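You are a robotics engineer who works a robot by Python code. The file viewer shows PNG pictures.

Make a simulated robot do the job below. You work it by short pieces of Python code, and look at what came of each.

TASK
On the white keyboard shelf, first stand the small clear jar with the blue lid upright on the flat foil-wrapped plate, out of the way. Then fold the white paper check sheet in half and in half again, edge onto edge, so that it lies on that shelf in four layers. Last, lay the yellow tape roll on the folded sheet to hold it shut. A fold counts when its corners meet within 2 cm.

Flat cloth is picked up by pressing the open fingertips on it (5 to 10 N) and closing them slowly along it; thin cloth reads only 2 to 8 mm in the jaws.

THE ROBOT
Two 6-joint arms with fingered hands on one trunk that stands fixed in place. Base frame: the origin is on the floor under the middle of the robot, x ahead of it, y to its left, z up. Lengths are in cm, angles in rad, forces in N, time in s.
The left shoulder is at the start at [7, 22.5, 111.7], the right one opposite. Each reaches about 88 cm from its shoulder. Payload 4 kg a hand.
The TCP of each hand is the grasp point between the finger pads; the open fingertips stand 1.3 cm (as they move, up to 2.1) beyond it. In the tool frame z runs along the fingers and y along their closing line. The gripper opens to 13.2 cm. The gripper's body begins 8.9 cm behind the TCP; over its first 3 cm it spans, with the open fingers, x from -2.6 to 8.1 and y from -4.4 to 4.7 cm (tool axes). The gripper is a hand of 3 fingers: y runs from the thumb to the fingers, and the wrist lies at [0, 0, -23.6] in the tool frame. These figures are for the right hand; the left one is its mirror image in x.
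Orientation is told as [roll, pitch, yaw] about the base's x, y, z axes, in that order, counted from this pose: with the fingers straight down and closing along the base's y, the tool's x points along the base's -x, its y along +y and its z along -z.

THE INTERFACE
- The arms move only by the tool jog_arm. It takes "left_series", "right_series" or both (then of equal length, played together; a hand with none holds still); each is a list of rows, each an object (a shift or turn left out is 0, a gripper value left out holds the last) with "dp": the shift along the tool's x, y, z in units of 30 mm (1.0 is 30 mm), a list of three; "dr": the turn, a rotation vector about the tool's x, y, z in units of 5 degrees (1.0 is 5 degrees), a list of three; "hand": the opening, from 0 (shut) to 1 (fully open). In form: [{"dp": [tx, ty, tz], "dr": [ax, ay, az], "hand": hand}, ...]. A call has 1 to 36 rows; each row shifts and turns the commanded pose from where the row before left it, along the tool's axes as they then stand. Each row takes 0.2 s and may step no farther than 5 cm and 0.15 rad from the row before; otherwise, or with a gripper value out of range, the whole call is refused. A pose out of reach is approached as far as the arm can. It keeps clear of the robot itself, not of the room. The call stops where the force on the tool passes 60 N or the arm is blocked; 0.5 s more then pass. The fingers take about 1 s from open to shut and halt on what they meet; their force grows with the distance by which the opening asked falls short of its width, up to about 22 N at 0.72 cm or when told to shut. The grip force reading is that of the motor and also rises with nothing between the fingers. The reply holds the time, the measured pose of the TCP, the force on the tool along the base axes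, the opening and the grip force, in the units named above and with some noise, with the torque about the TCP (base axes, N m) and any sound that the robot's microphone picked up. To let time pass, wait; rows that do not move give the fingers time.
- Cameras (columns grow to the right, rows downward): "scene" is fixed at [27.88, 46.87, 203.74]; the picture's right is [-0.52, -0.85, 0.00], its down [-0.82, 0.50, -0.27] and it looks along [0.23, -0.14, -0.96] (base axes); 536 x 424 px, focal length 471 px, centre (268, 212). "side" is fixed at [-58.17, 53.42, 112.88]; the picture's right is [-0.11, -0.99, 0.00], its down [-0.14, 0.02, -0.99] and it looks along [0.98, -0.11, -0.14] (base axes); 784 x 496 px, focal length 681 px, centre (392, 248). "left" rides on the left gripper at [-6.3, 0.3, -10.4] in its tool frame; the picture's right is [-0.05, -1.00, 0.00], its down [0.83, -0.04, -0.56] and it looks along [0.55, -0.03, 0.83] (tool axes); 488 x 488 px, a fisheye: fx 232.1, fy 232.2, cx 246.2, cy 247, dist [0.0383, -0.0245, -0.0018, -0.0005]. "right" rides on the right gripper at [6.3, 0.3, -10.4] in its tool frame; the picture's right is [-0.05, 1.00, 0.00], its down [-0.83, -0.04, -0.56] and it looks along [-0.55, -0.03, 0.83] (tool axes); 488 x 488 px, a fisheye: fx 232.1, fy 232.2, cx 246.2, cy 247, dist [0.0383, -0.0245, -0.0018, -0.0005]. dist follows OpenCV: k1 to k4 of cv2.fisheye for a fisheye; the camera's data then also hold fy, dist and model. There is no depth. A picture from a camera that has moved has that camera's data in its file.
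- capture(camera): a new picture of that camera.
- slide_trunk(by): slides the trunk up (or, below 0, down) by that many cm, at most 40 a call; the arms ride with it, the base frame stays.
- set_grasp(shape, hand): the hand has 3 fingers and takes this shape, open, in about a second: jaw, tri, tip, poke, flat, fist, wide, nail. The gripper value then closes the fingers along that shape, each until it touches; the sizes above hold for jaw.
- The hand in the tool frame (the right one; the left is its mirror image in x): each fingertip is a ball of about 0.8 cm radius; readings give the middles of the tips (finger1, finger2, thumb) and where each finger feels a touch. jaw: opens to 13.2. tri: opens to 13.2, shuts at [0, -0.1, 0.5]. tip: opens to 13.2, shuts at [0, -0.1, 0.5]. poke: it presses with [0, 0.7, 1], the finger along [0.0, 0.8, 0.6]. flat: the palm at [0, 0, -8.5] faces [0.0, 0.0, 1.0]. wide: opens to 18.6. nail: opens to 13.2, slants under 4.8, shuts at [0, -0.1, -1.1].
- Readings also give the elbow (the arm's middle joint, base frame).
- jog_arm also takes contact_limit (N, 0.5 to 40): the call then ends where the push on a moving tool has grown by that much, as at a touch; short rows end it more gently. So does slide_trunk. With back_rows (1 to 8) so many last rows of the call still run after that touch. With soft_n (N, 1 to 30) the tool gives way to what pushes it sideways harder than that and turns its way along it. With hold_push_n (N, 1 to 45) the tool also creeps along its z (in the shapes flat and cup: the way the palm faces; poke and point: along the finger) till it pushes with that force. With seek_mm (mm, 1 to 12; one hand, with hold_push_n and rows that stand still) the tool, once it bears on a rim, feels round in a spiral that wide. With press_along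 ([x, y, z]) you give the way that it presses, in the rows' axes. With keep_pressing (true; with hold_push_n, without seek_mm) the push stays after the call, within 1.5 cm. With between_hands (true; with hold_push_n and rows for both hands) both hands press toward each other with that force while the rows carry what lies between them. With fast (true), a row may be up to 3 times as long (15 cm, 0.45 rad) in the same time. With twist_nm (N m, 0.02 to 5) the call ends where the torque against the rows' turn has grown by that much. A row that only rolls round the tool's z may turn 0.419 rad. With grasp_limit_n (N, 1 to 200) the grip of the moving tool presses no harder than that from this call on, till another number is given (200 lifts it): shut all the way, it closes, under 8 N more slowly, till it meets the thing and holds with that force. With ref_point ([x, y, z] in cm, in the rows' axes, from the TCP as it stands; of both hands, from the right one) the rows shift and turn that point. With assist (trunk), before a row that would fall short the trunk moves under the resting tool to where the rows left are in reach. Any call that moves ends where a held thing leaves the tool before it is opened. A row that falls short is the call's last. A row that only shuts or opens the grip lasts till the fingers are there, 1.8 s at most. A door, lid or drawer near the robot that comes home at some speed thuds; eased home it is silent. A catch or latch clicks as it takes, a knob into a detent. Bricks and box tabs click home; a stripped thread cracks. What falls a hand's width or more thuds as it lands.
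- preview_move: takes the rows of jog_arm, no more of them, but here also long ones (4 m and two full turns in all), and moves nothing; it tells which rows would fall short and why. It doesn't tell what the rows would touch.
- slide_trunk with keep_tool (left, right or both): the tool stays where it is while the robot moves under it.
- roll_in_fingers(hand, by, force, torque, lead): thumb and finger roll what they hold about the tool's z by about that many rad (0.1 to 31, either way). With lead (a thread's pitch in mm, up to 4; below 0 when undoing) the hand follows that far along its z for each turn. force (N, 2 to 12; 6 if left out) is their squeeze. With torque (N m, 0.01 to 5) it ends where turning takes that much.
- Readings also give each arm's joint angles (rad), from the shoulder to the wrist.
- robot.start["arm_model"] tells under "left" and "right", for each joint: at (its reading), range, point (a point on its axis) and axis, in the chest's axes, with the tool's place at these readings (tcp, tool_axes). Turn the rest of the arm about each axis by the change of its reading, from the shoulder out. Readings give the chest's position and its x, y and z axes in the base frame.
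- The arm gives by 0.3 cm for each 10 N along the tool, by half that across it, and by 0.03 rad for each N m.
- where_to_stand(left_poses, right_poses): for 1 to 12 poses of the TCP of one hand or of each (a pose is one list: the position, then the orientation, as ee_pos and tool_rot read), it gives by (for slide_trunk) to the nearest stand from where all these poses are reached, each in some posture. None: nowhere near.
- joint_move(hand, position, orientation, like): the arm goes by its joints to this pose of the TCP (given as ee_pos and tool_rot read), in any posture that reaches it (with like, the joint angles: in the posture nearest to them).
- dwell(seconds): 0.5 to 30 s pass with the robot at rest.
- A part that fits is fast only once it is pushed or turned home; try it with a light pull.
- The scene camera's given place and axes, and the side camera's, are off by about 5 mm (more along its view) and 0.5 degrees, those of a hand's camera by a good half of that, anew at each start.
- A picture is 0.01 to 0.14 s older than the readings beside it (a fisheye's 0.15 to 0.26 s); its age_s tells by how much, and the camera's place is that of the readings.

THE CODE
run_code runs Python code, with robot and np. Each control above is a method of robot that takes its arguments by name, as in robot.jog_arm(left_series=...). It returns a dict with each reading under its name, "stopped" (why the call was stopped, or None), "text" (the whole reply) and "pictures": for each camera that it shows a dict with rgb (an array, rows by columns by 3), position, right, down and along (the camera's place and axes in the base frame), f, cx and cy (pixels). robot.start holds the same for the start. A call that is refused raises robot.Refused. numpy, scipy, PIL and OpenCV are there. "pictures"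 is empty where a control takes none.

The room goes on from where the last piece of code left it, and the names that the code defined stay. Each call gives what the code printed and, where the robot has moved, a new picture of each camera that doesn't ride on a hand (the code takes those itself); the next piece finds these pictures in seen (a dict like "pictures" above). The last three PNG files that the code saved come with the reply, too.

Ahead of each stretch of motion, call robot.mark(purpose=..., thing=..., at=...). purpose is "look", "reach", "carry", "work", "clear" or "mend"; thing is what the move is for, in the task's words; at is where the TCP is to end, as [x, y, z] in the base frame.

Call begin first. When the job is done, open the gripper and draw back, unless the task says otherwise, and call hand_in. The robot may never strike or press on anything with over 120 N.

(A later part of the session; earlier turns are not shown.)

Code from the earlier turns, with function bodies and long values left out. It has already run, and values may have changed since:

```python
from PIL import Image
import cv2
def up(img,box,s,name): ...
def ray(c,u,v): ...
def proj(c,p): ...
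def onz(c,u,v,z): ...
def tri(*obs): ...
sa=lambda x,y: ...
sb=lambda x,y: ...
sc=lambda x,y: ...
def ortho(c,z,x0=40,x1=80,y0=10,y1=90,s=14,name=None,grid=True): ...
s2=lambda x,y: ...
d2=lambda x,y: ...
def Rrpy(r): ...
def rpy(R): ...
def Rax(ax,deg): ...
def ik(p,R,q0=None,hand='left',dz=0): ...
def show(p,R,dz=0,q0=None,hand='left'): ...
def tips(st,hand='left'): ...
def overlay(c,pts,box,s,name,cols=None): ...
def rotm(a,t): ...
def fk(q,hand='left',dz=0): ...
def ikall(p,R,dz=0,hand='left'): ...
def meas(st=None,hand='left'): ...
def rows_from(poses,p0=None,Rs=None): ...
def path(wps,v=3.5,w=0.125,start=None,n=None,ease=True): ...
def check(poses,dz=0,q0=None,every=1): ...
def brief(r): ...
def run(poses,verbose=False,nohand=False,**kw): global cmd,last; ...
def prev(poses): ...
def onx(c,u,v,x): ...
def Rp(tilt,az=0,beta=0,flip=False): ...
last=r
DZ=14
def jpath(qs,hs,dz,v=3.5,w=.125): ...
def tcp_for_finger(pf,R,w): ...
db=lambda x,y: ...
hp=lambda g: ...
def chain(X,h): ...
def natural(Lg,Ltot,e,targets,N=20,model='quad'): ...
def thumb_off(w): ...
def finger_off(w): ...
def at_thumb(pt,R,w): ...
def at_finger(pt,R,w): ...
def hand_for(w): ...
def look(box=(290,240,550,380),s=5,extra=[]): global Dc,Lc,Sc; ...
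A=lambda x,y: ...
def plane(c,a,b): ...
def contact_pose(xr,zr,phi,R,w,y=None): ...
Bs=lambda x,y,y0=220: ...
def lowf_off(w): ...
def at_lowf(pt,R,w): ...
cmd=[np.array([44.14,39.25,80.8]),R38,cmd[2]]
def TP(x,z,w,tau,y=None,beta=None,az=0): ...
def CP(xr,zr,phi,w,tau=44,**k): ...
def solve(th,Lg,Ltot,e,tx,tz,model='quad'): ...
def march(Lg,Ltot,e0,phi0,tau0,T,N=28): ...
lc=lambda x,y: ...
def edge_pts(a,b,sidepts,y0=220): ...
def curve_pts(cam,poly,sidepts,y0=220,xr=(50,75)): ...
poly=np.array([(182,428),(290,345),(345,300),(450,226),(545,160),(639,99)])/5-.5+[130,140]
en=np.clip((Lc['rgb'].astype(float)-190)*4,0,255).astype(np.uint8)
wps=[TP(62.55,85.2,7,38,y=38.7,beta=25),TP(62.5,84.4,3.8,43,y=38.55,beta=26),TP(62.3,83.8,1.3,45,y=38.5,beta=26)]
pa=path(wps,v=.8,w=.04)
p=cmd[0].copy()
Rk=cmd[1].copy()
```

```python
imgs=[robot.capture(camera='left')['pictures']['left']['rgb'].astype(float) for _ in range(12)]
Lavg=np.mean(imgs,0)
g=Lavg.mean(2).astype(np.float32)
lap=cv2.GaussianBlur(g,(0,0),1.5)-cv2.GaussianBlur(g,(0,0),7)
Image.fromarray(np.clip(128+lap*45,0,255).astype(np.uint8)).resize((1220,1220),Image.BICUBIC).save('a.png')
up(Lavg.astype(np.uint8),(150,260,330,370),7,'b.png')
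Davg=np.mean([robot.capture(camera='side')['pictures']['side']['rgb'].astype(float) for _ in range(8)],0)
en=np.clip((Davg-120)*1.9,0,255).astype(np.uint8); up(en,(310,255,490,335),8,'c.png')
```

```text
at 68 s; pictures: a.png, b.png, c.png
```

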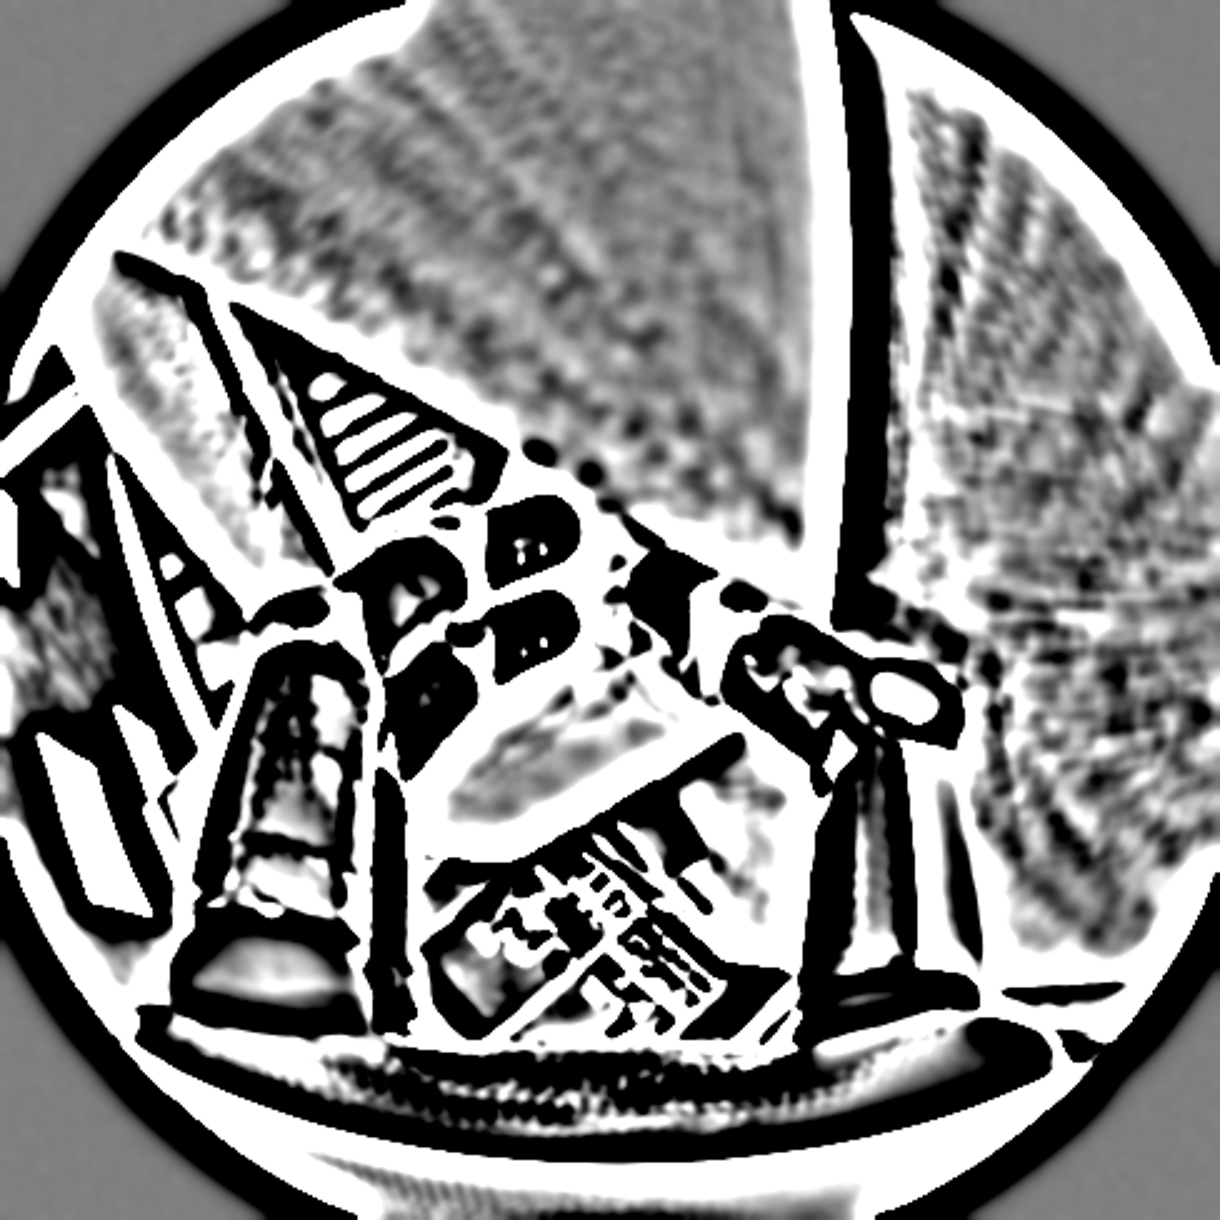

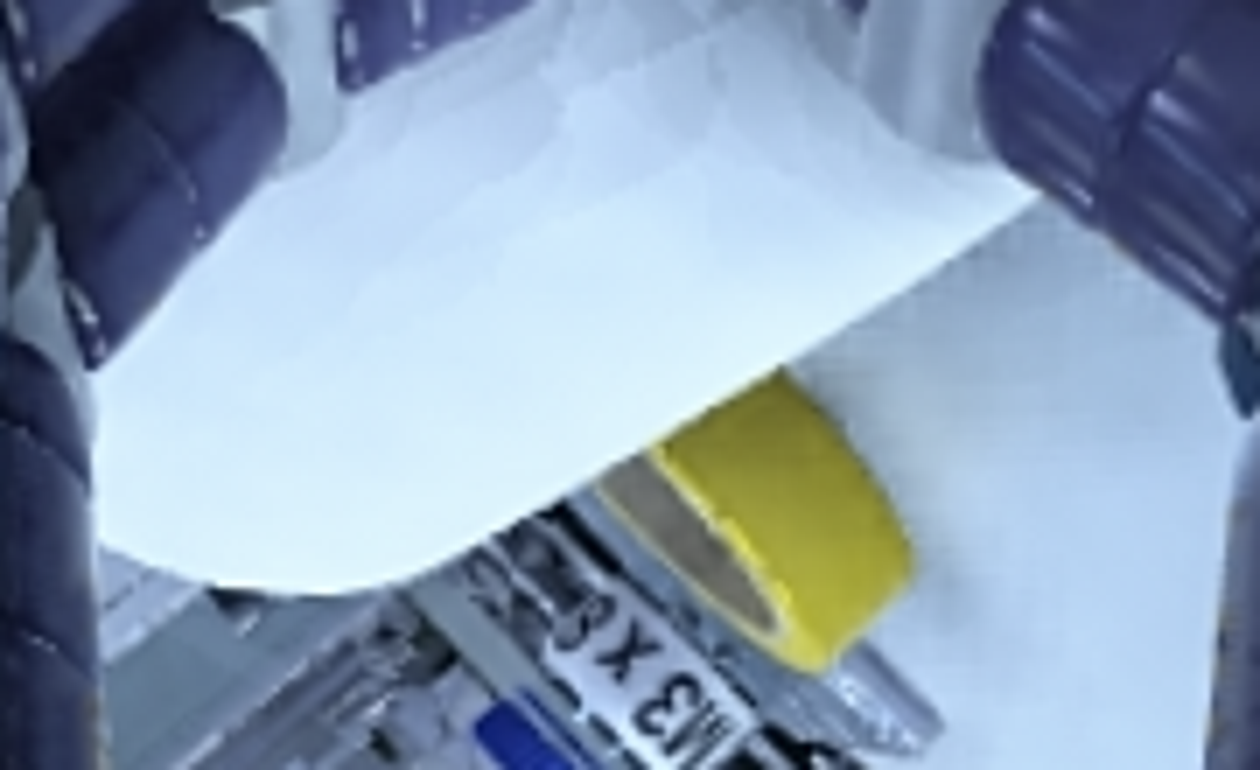

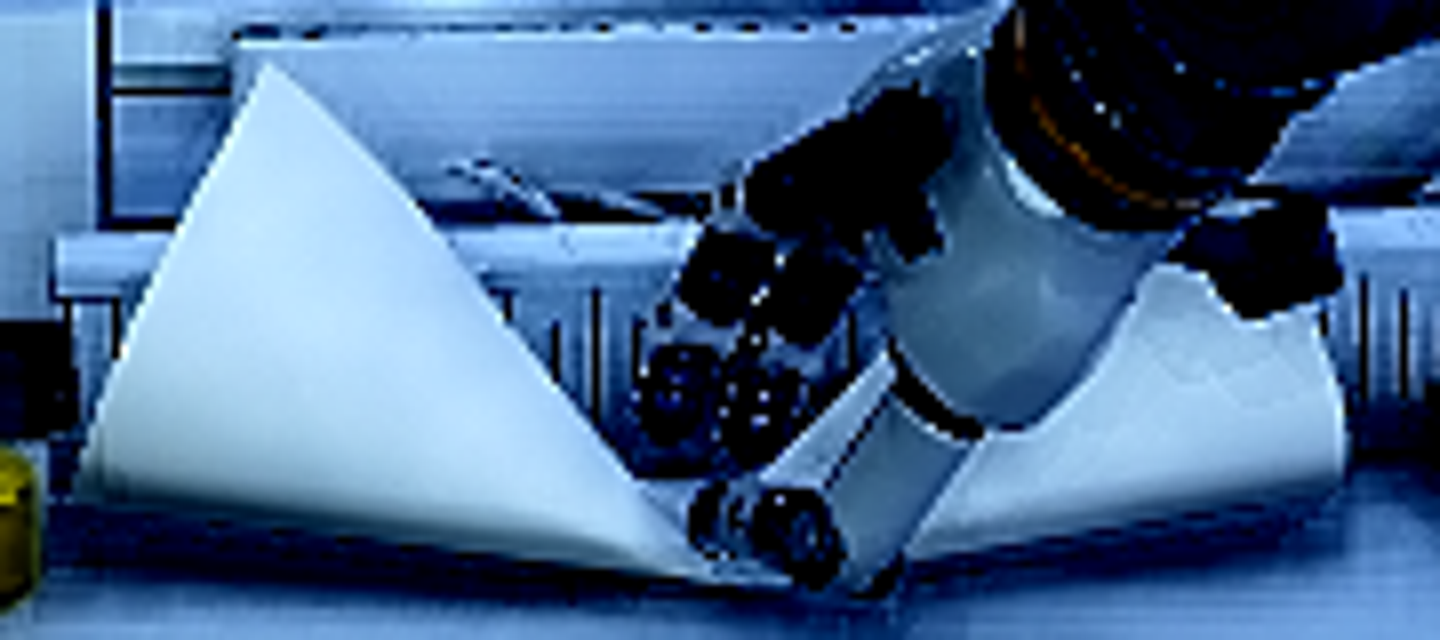

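```python
p=cmd[0].copy(); print(p)
pa=[(p+d,Rk,None) for d in np.array([[0,0,.35],[.1,0,.7],[.4,0,.9],[.75,0,.95],[1.1,0,.9],[1.4,0,.75],[1.5,0,.5],[1.5,0,.3]])]
r=run(pa); print(np.array(tips(last)))
look(box=(290,220,550,380))
ortho(Sc,82.4,54,75,20,57,36,'a.png')
```

```text
[63.17 38.33 83.95]
t 69.9 stopped None pos [64.69, 38.16, 84.31] rot [0.84, 0.315, -1.24] F [-2.1, 0.8, 2.2] w 1.2 grip 0.1 q [1.82, 0.162, 0.0, 1.621, -2.594, -0.745, 2.571]
[[66.3  37.32 84.62]
 [65.64 39.4  85.4 ]
 [63.91 38.41 83.01]]
at 70 s; pictures: scene, side, c.png, b.png, a.png
```

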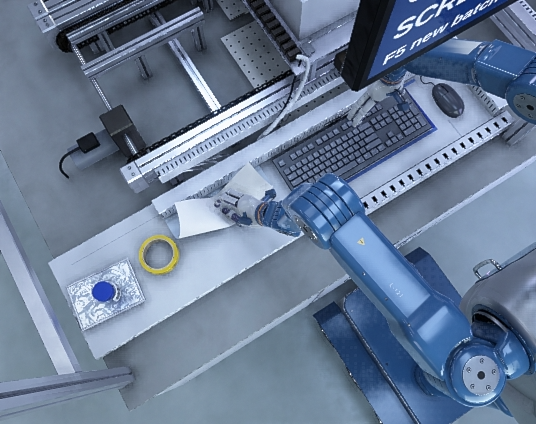

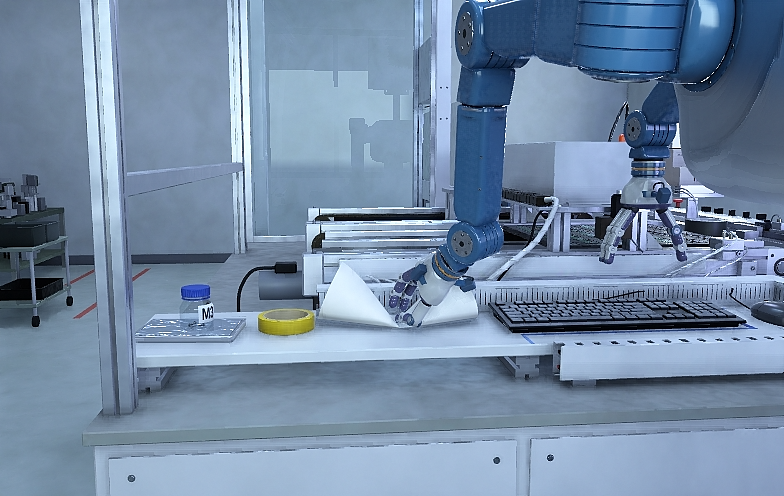

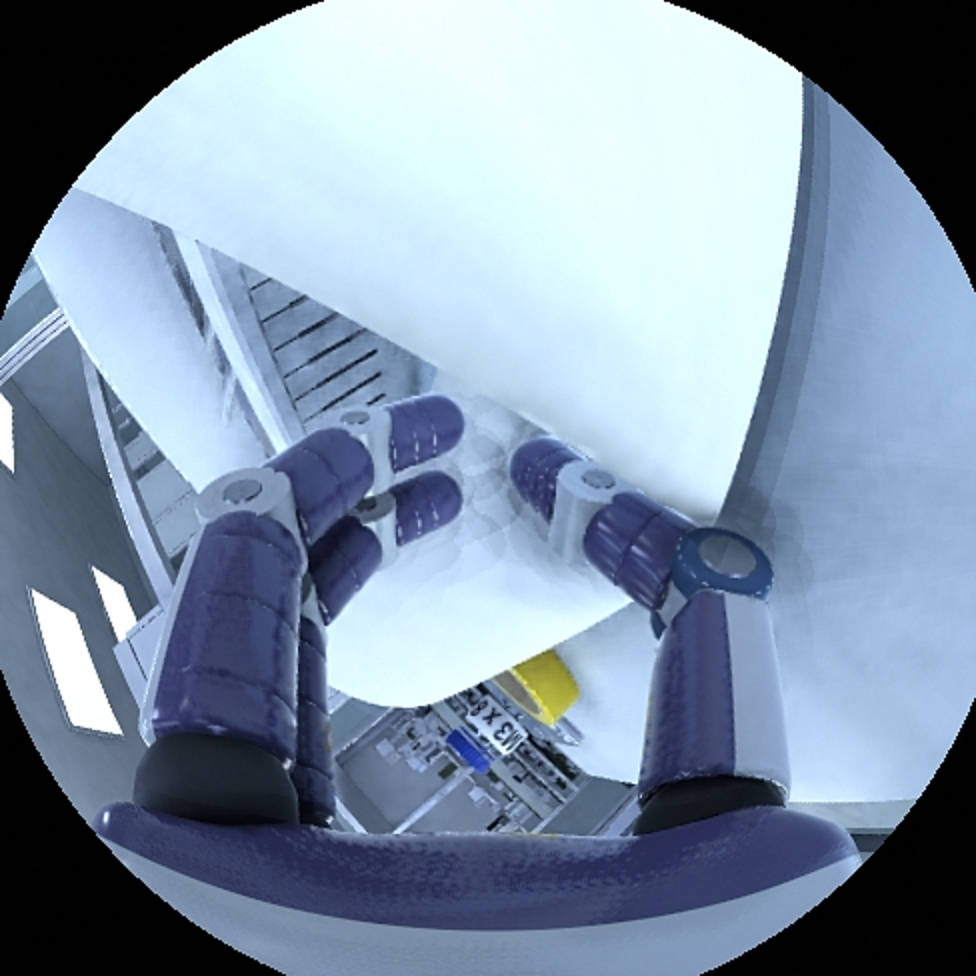

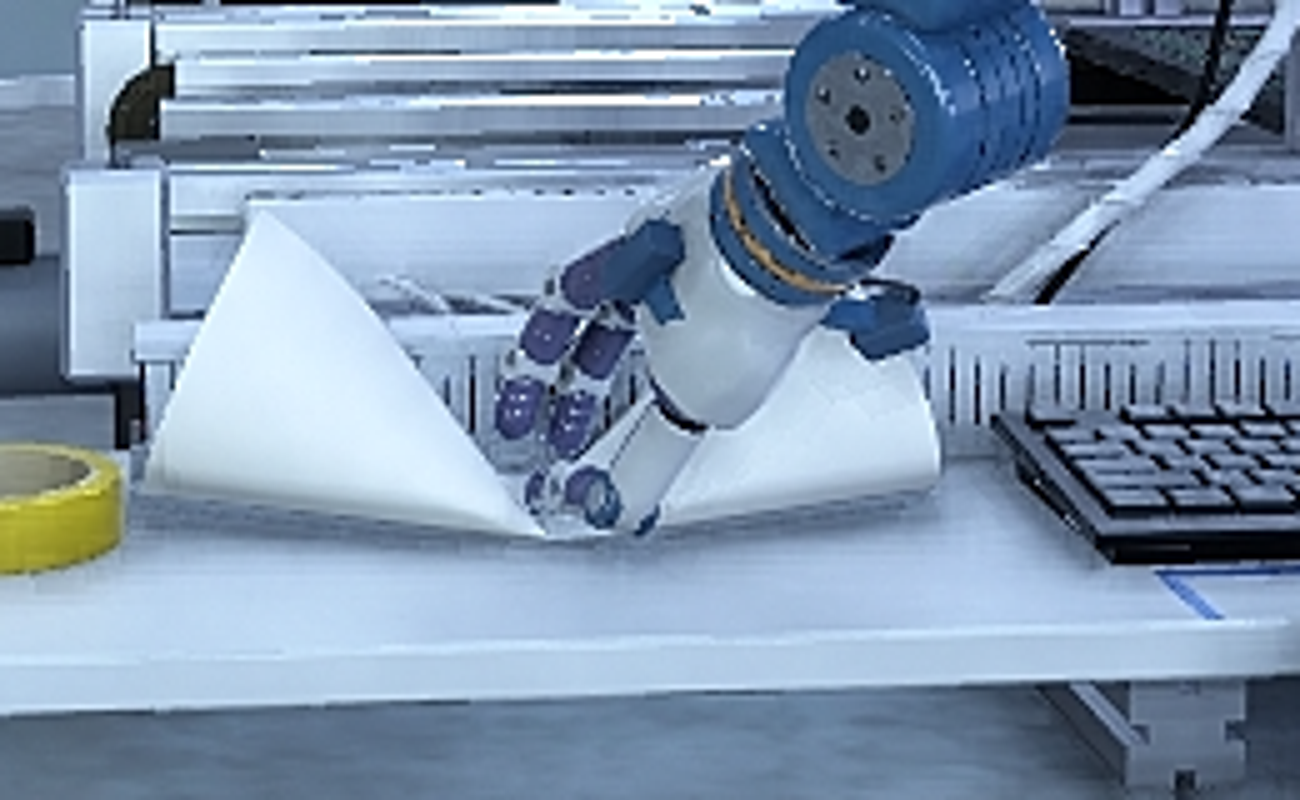

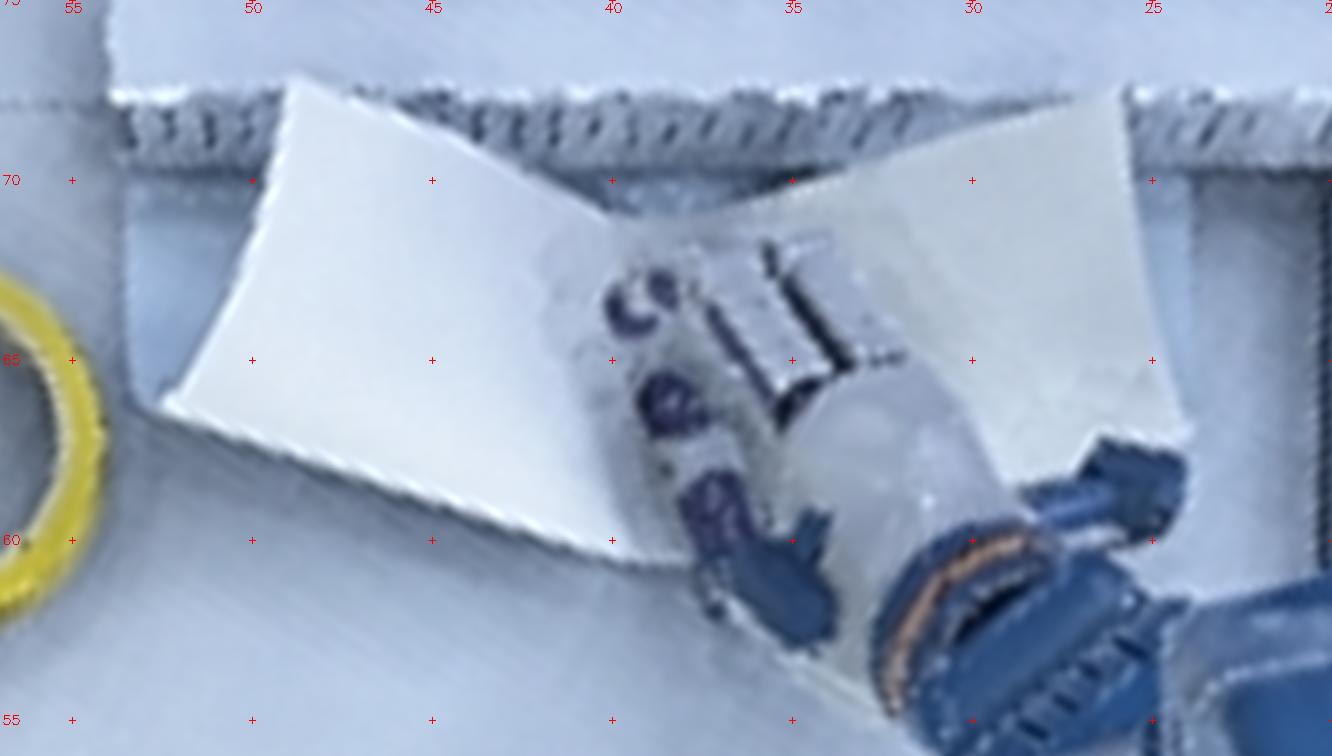

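```python
def avg(cam,n=8):
    ps=[robot.capture(camera=cam)['pictures'][cam] for _ in range(n)]; c=dict(ps[-1]); c['rgb']=np.mean([p['rgb'].astype(float) for p in ps],0).astype(np.uint8); return c
Da=avg('side'); La=avg('left'); Sa=avg('scene')
def enh(c,lo,g): d=dict(c); d['rgb']=np.clip((c['rgb'].astype(float)-lo)*g,0,255).astype(np.uint8); return d
overlay(enh(Da,90,1.6),[(59.3,39.2,81.75),(59.3,39.2,82.75),(63.9,38.2,82.7)],(380,305,430,340),24,'a.png')
overlay(enh(La,90,1.6),[(59.6,y,z) for y in (36,37,38) for z in (82,83)],(320,190,420,310),9,'b.png')
ortho(enh(Sa,110,1.8),82.2,56,73,30,46,60,'c.png')
```

```text
at 70 s; pictures: a.png, b.png, c.png
```

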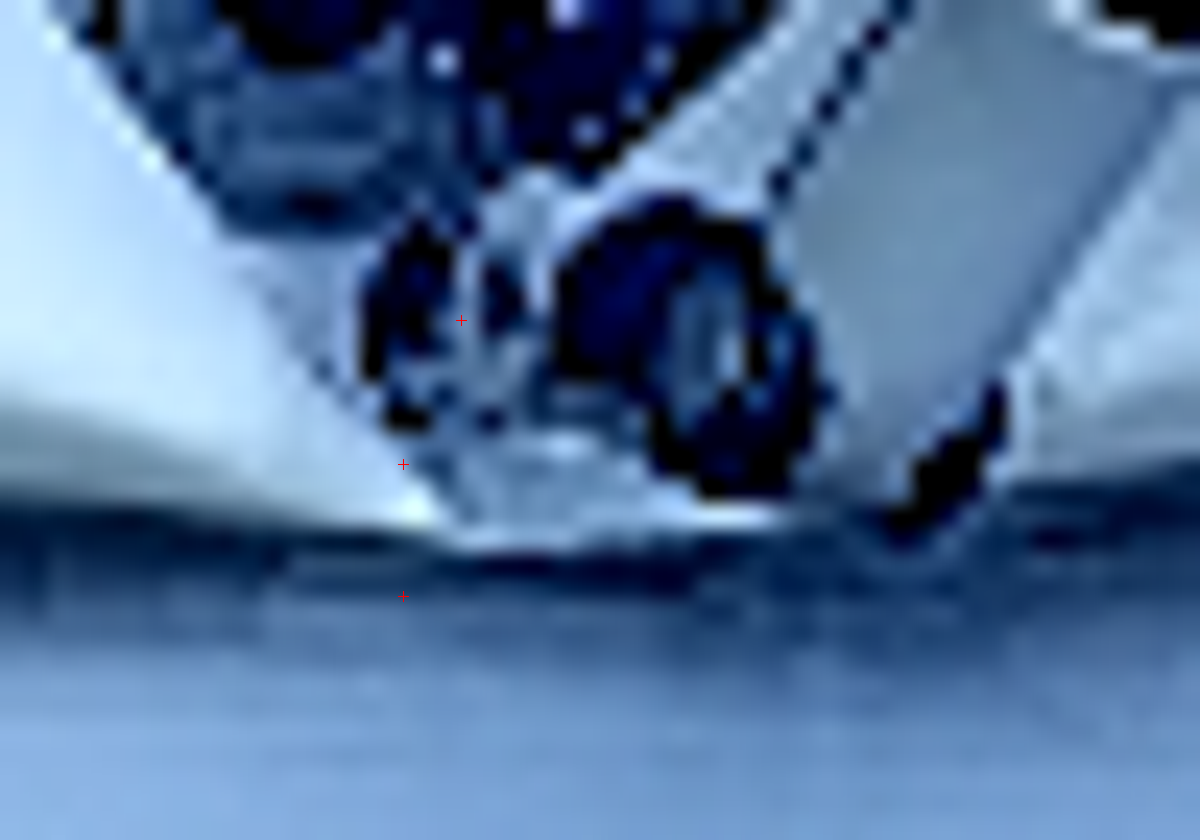

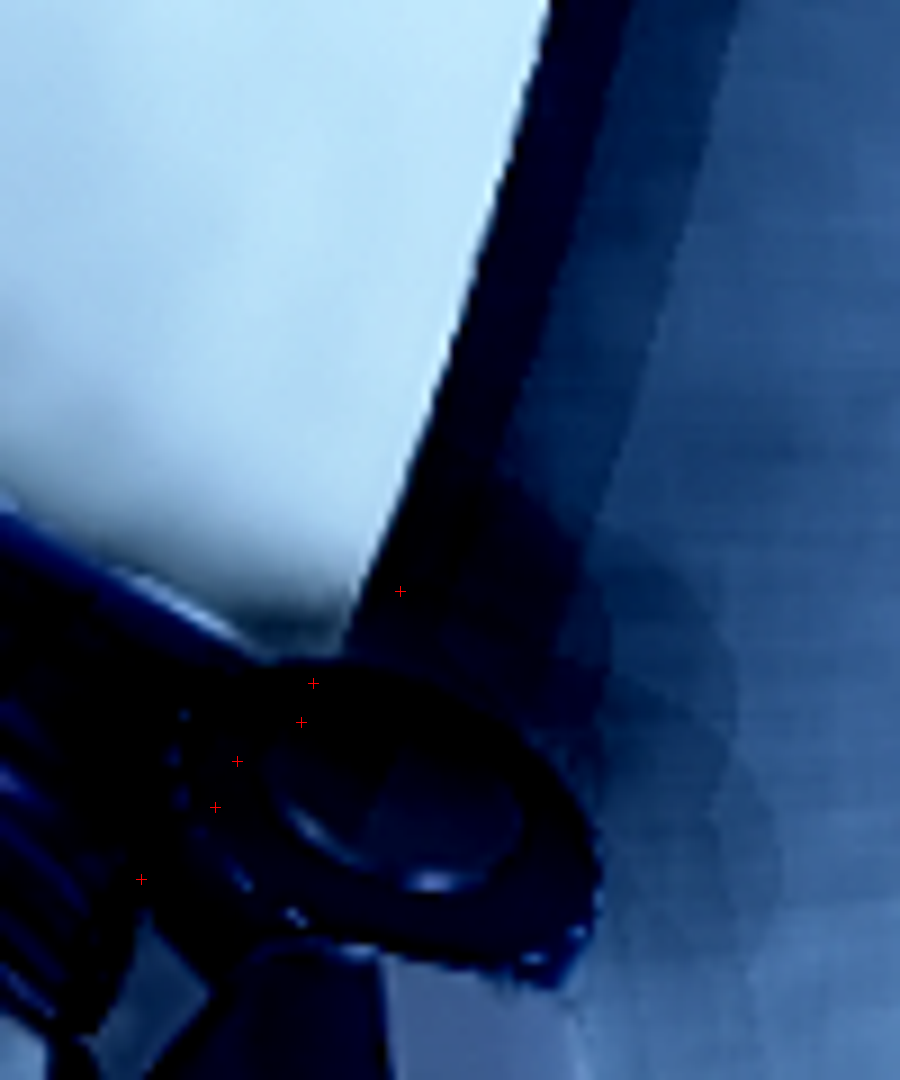

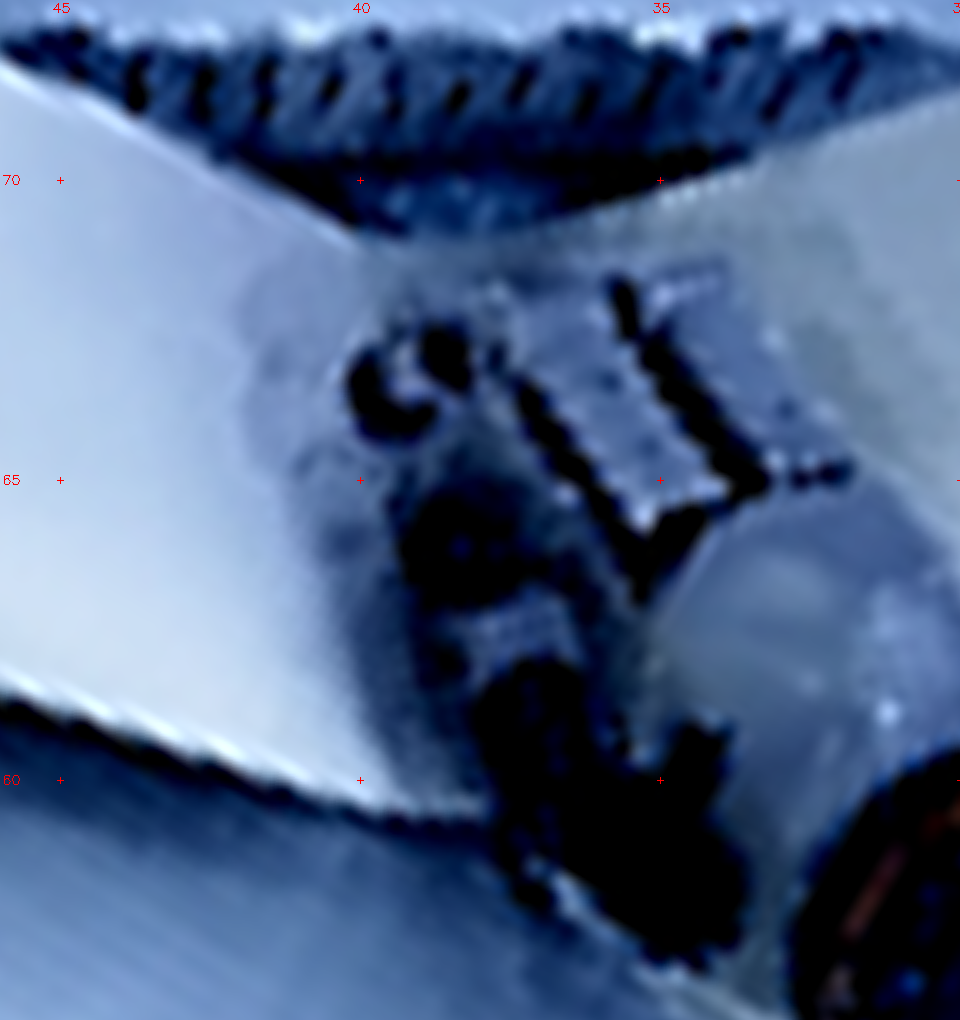

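```python
r=robot.dwell(seconds=1.0); last=r; print(r['text'][:600])
```

```text
time: 71.0
left_ee_pos: [64.71, 38.15, 84.36]
left_tool_rot: [0.841, 0.314, -1.241]
left_force: [-1.5, 1.1, 3.2]
left_mean force: [-0.94, 0.58, 2.93]
left_moment: [0.02, 0.04, -0.01]
left_gripper_width: 1.21
left_grasp_force: 0.0
left_shape: jaw
left_fingertips: [[-1.16, 1.36, 0.46], [1.16, 1.44, 0.46], [0.01, -1.52, 0.38]]
left_joint angles: [1.82, 0.162, 0.0, 1.623, -2.594, -0.745, 2.569]
left_elbow: [38.85, 27.62, 130.86]
right_ee_pos: [64.22, -8.34, 93.91]
right_tool_rot: [-0.008, -0.001, -0.013]
right_force: [0.6, 0.2, -0.6]
right_mean force: [0.06, 0.14, 0.02]
right_moment: [-0.02, 0.05,
at 71 s; pictures: scene, side
```

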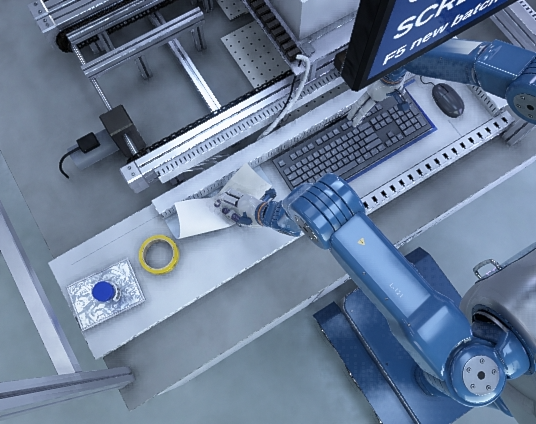

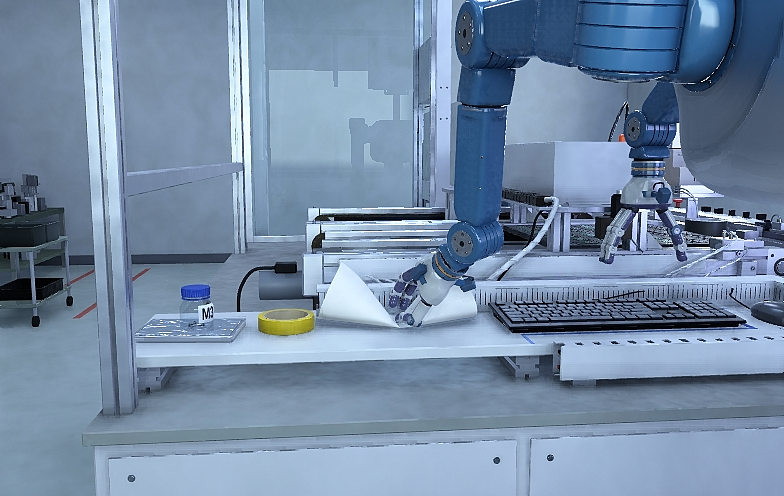

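```python
p=cmd[0].copy()
r=run([(p+[s,0,0],Rk,None) for s in (0,0,.15,.35,.55,.75,.95,1.1,1.1,1.1)],hold_push_n=5,press_along=(Rk.T@[0,0,-1]).tolist())
print(r.get('left_mean force'),np.array(tips(last)))
look(box=(290,220,550,380))
ortho(Sc,82.4,54,75,20,57,36,'a.png')
```

```text
t 73.2 stopped None pos [65.82, 38.31, 84.32] rot [0.841, 0.314, -1.241] F [-1.5, 0.8, 4.6] w 1.25 grip 0.1 q [1.812, 0.155, 0.0, 1.578, -2.567, -0.714, 2.545]
[-1.35, -0.05, 5.14] [[67.43 37.46 84.63]
 [66.77 39.55 85.41]
 [64.96 38.48 82.93]]
at 73 s; pictures: scene, side, c.png, b.png, a.png
```

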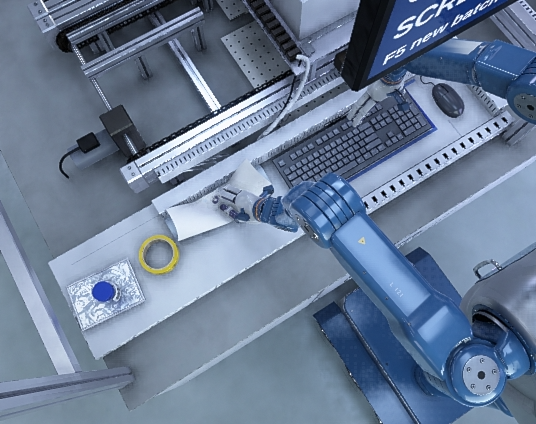

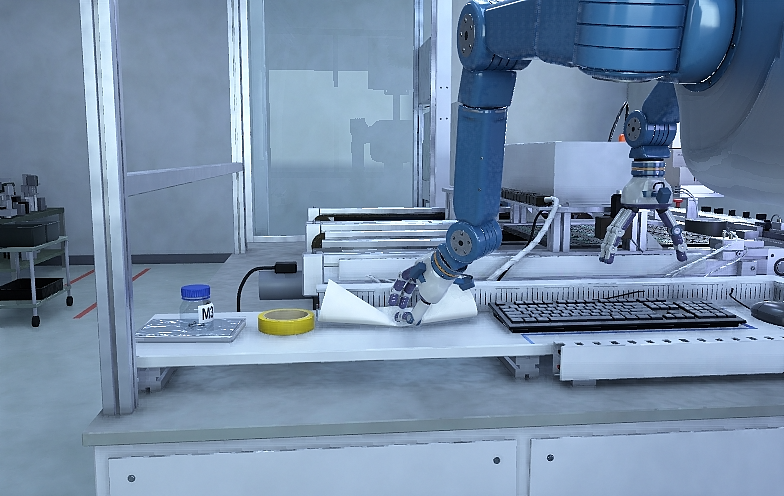

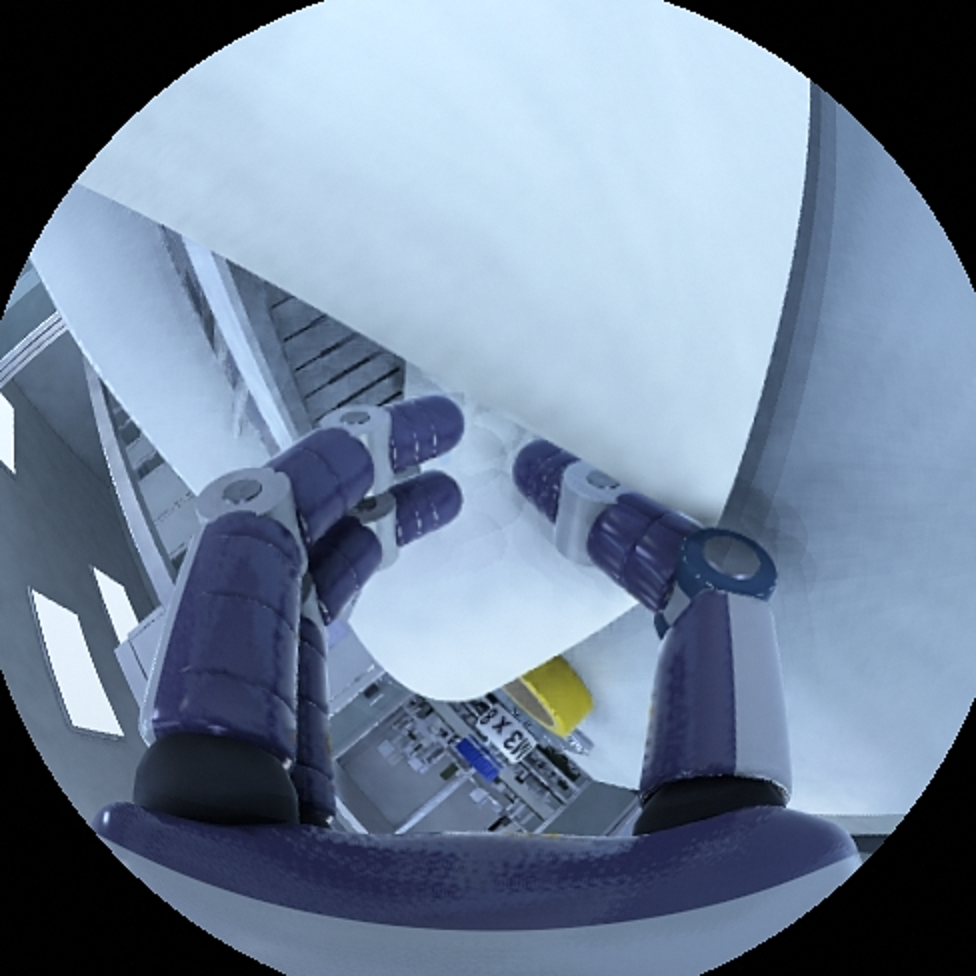

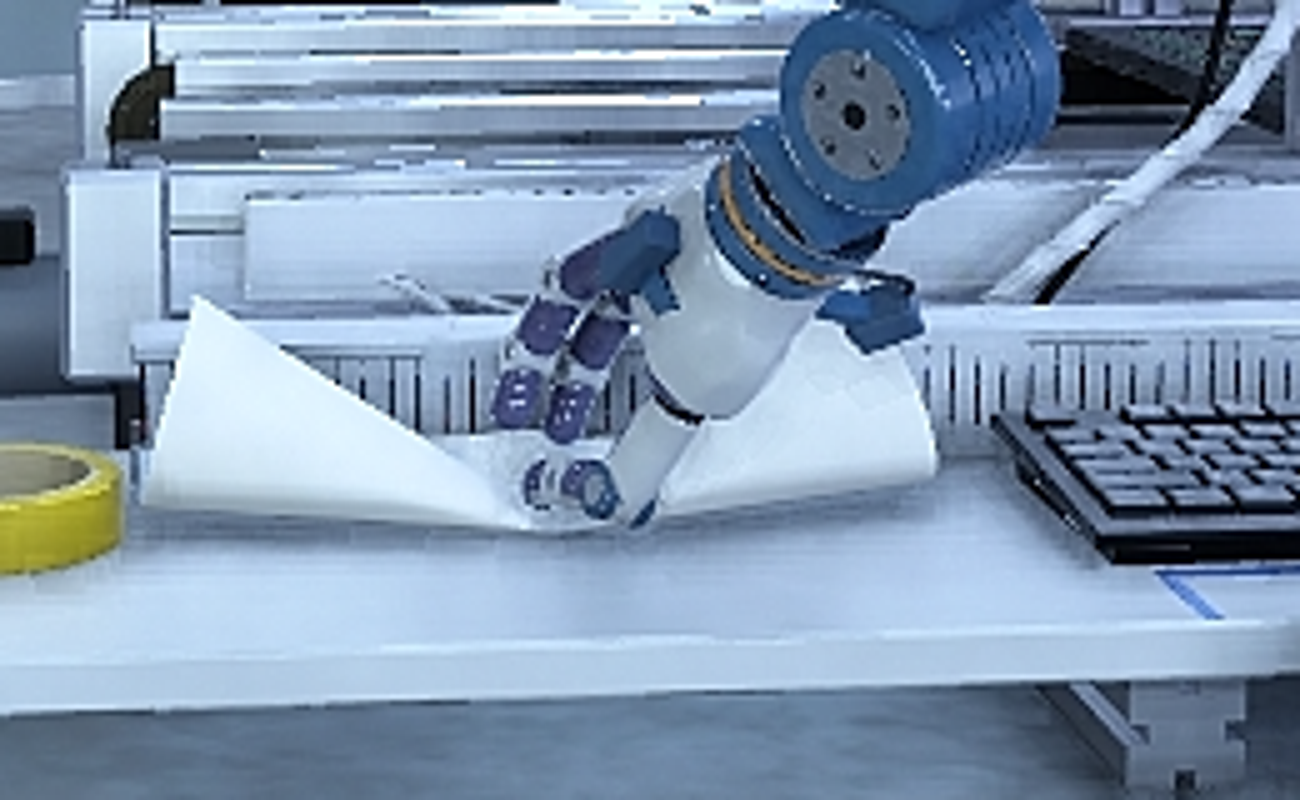

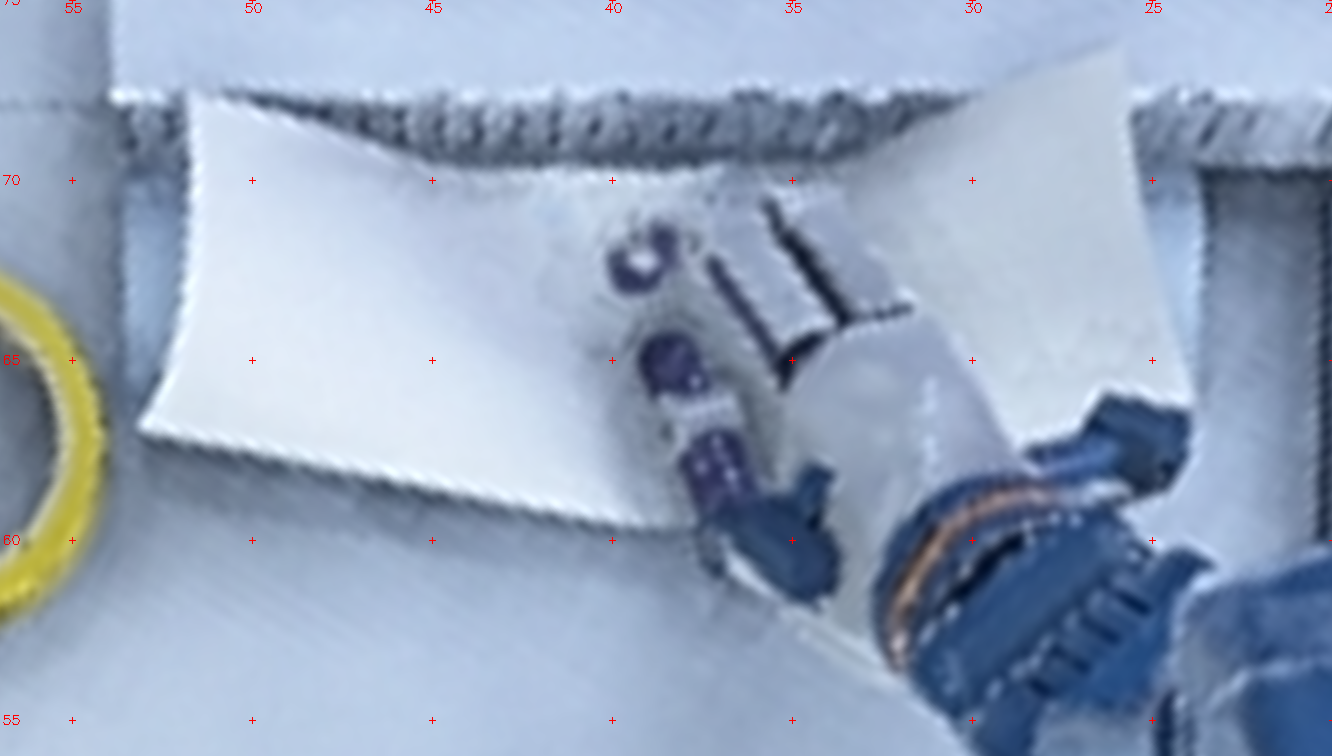

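```python
T=np.array(tips(last))[2]; print(T)
cmd=[np.array([65.77,38.33,84.25]),Rk,cmd[2]]
Tc=cmd[0]+Rk@thumb_off(1.3); print(Tc)
zc=Tc[2]; yc=Tc[1]
wps=[TP(Tc[0]-1.0,zc,1.3,41,y=yc,beta=26),TP(Tc[0]-1.8,zc-.05,1.3,28,y=yc,beta=25),TP(Tc[0]-2.2,zc-.05,1.3,15,y=yc,beta=21),TP(Tc[0]-2.4,zc-.05,1.3,5,y=yc,beta=11)]
pa=path(wps,v=.5,w=.055); print(len(pa)); check(pa,DZ,every=3)
robot.mark(purpose='work',thing='white paper check sheet: crease the first fold',at=pa[-1][0].tolist())
```

```text
[64.96 38.48 82.93]
[64.9 38.5 82.9]
17
0 [65.56 38.33 84.24] q [ 1.82  0.16  1.6  -2.56 -0.72  2.54] dq 0.02 e 0.00 elb [ 41.  28. 130.] wr [51. 28. 99.]
3 [64.64 38.33 84.12] q [ 1.86  0.16  1.6  -2.42 -0.6   2.35] dq 0.09 e 0.00 elb [ 41.  28. 131.] wr [ 52.  28. 101.]
6 [64.33 38.34 83.89] q [ 1.88  0.16  1.53 -2.06 -0.46  1.94] dq 0.16 e 0.00 elb [ 41.  28. 132.] wr [ 54.  28. 103.]
9 [64.17 38.35 83.69] q [ 1.89  0.17  1.43 -1.51 -0.38  1.32] dq 0.23 e 0.00 elb [ 41.  28. 132.] wr [ 57.  29. 104.]
12 [64.09 38.38 83.51] q [ 1.87  0.2   1.32 -0.9  -0.41  0.64] dq 0.21 e 0.00 elb [ 41.  29. 131.] wr [ 60.  31. 106.]
15 [64.04 38.42 83.37] q [ 1.84  0.24  1.18 -0.48 -0.53  0.18] dq 0.11 e 0.00 elb [ 41.  30. 130.] wr [ 62.  34. 106.]
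16 [64.03 38.42 83.36] q [ 1.83  0.24  1.16 -0.44 -0.55  0.13] dq 0.05 e 0.00 elb [ 41.  30. 130.] wr [ 62.  34. 106.]
at 73 s; pictures: none, as the robot has not moved
```

```python
r=run(pa,hold_push_n=2.5,press_along=(Rp(35,0,25).T@[0,0,-1]).tolist())
cmd[1]=pa[-1][1]
print(np.array(tips(last)),r.get('left_touch'),r['left_moment'])
look(box=(290,220,550,380))
ortho(Sc,82.4,52,75,20,57,36,'a.png')
```

```text
t 77.0 stopped None pos [64.08, 38.43, 83.76] rot [0.091, 0.191, -1.55] F [-0.3, 1.3, 3.3] w 1.12 grip 0.0 q [1.829, 0.239, 0.0, 1.147, -0.421, -0.565, 0.122]
[[65.57 37.4  83.11]
 [65.53 39.66 83.66]
 [62.55 38.47 83.12]] [None, None, [-0.53, -1.91, 1.52]] [-0.04, 0.02, 0.0]
at 77 s; pictures: scene, side, c.png, b.png, a.png
```

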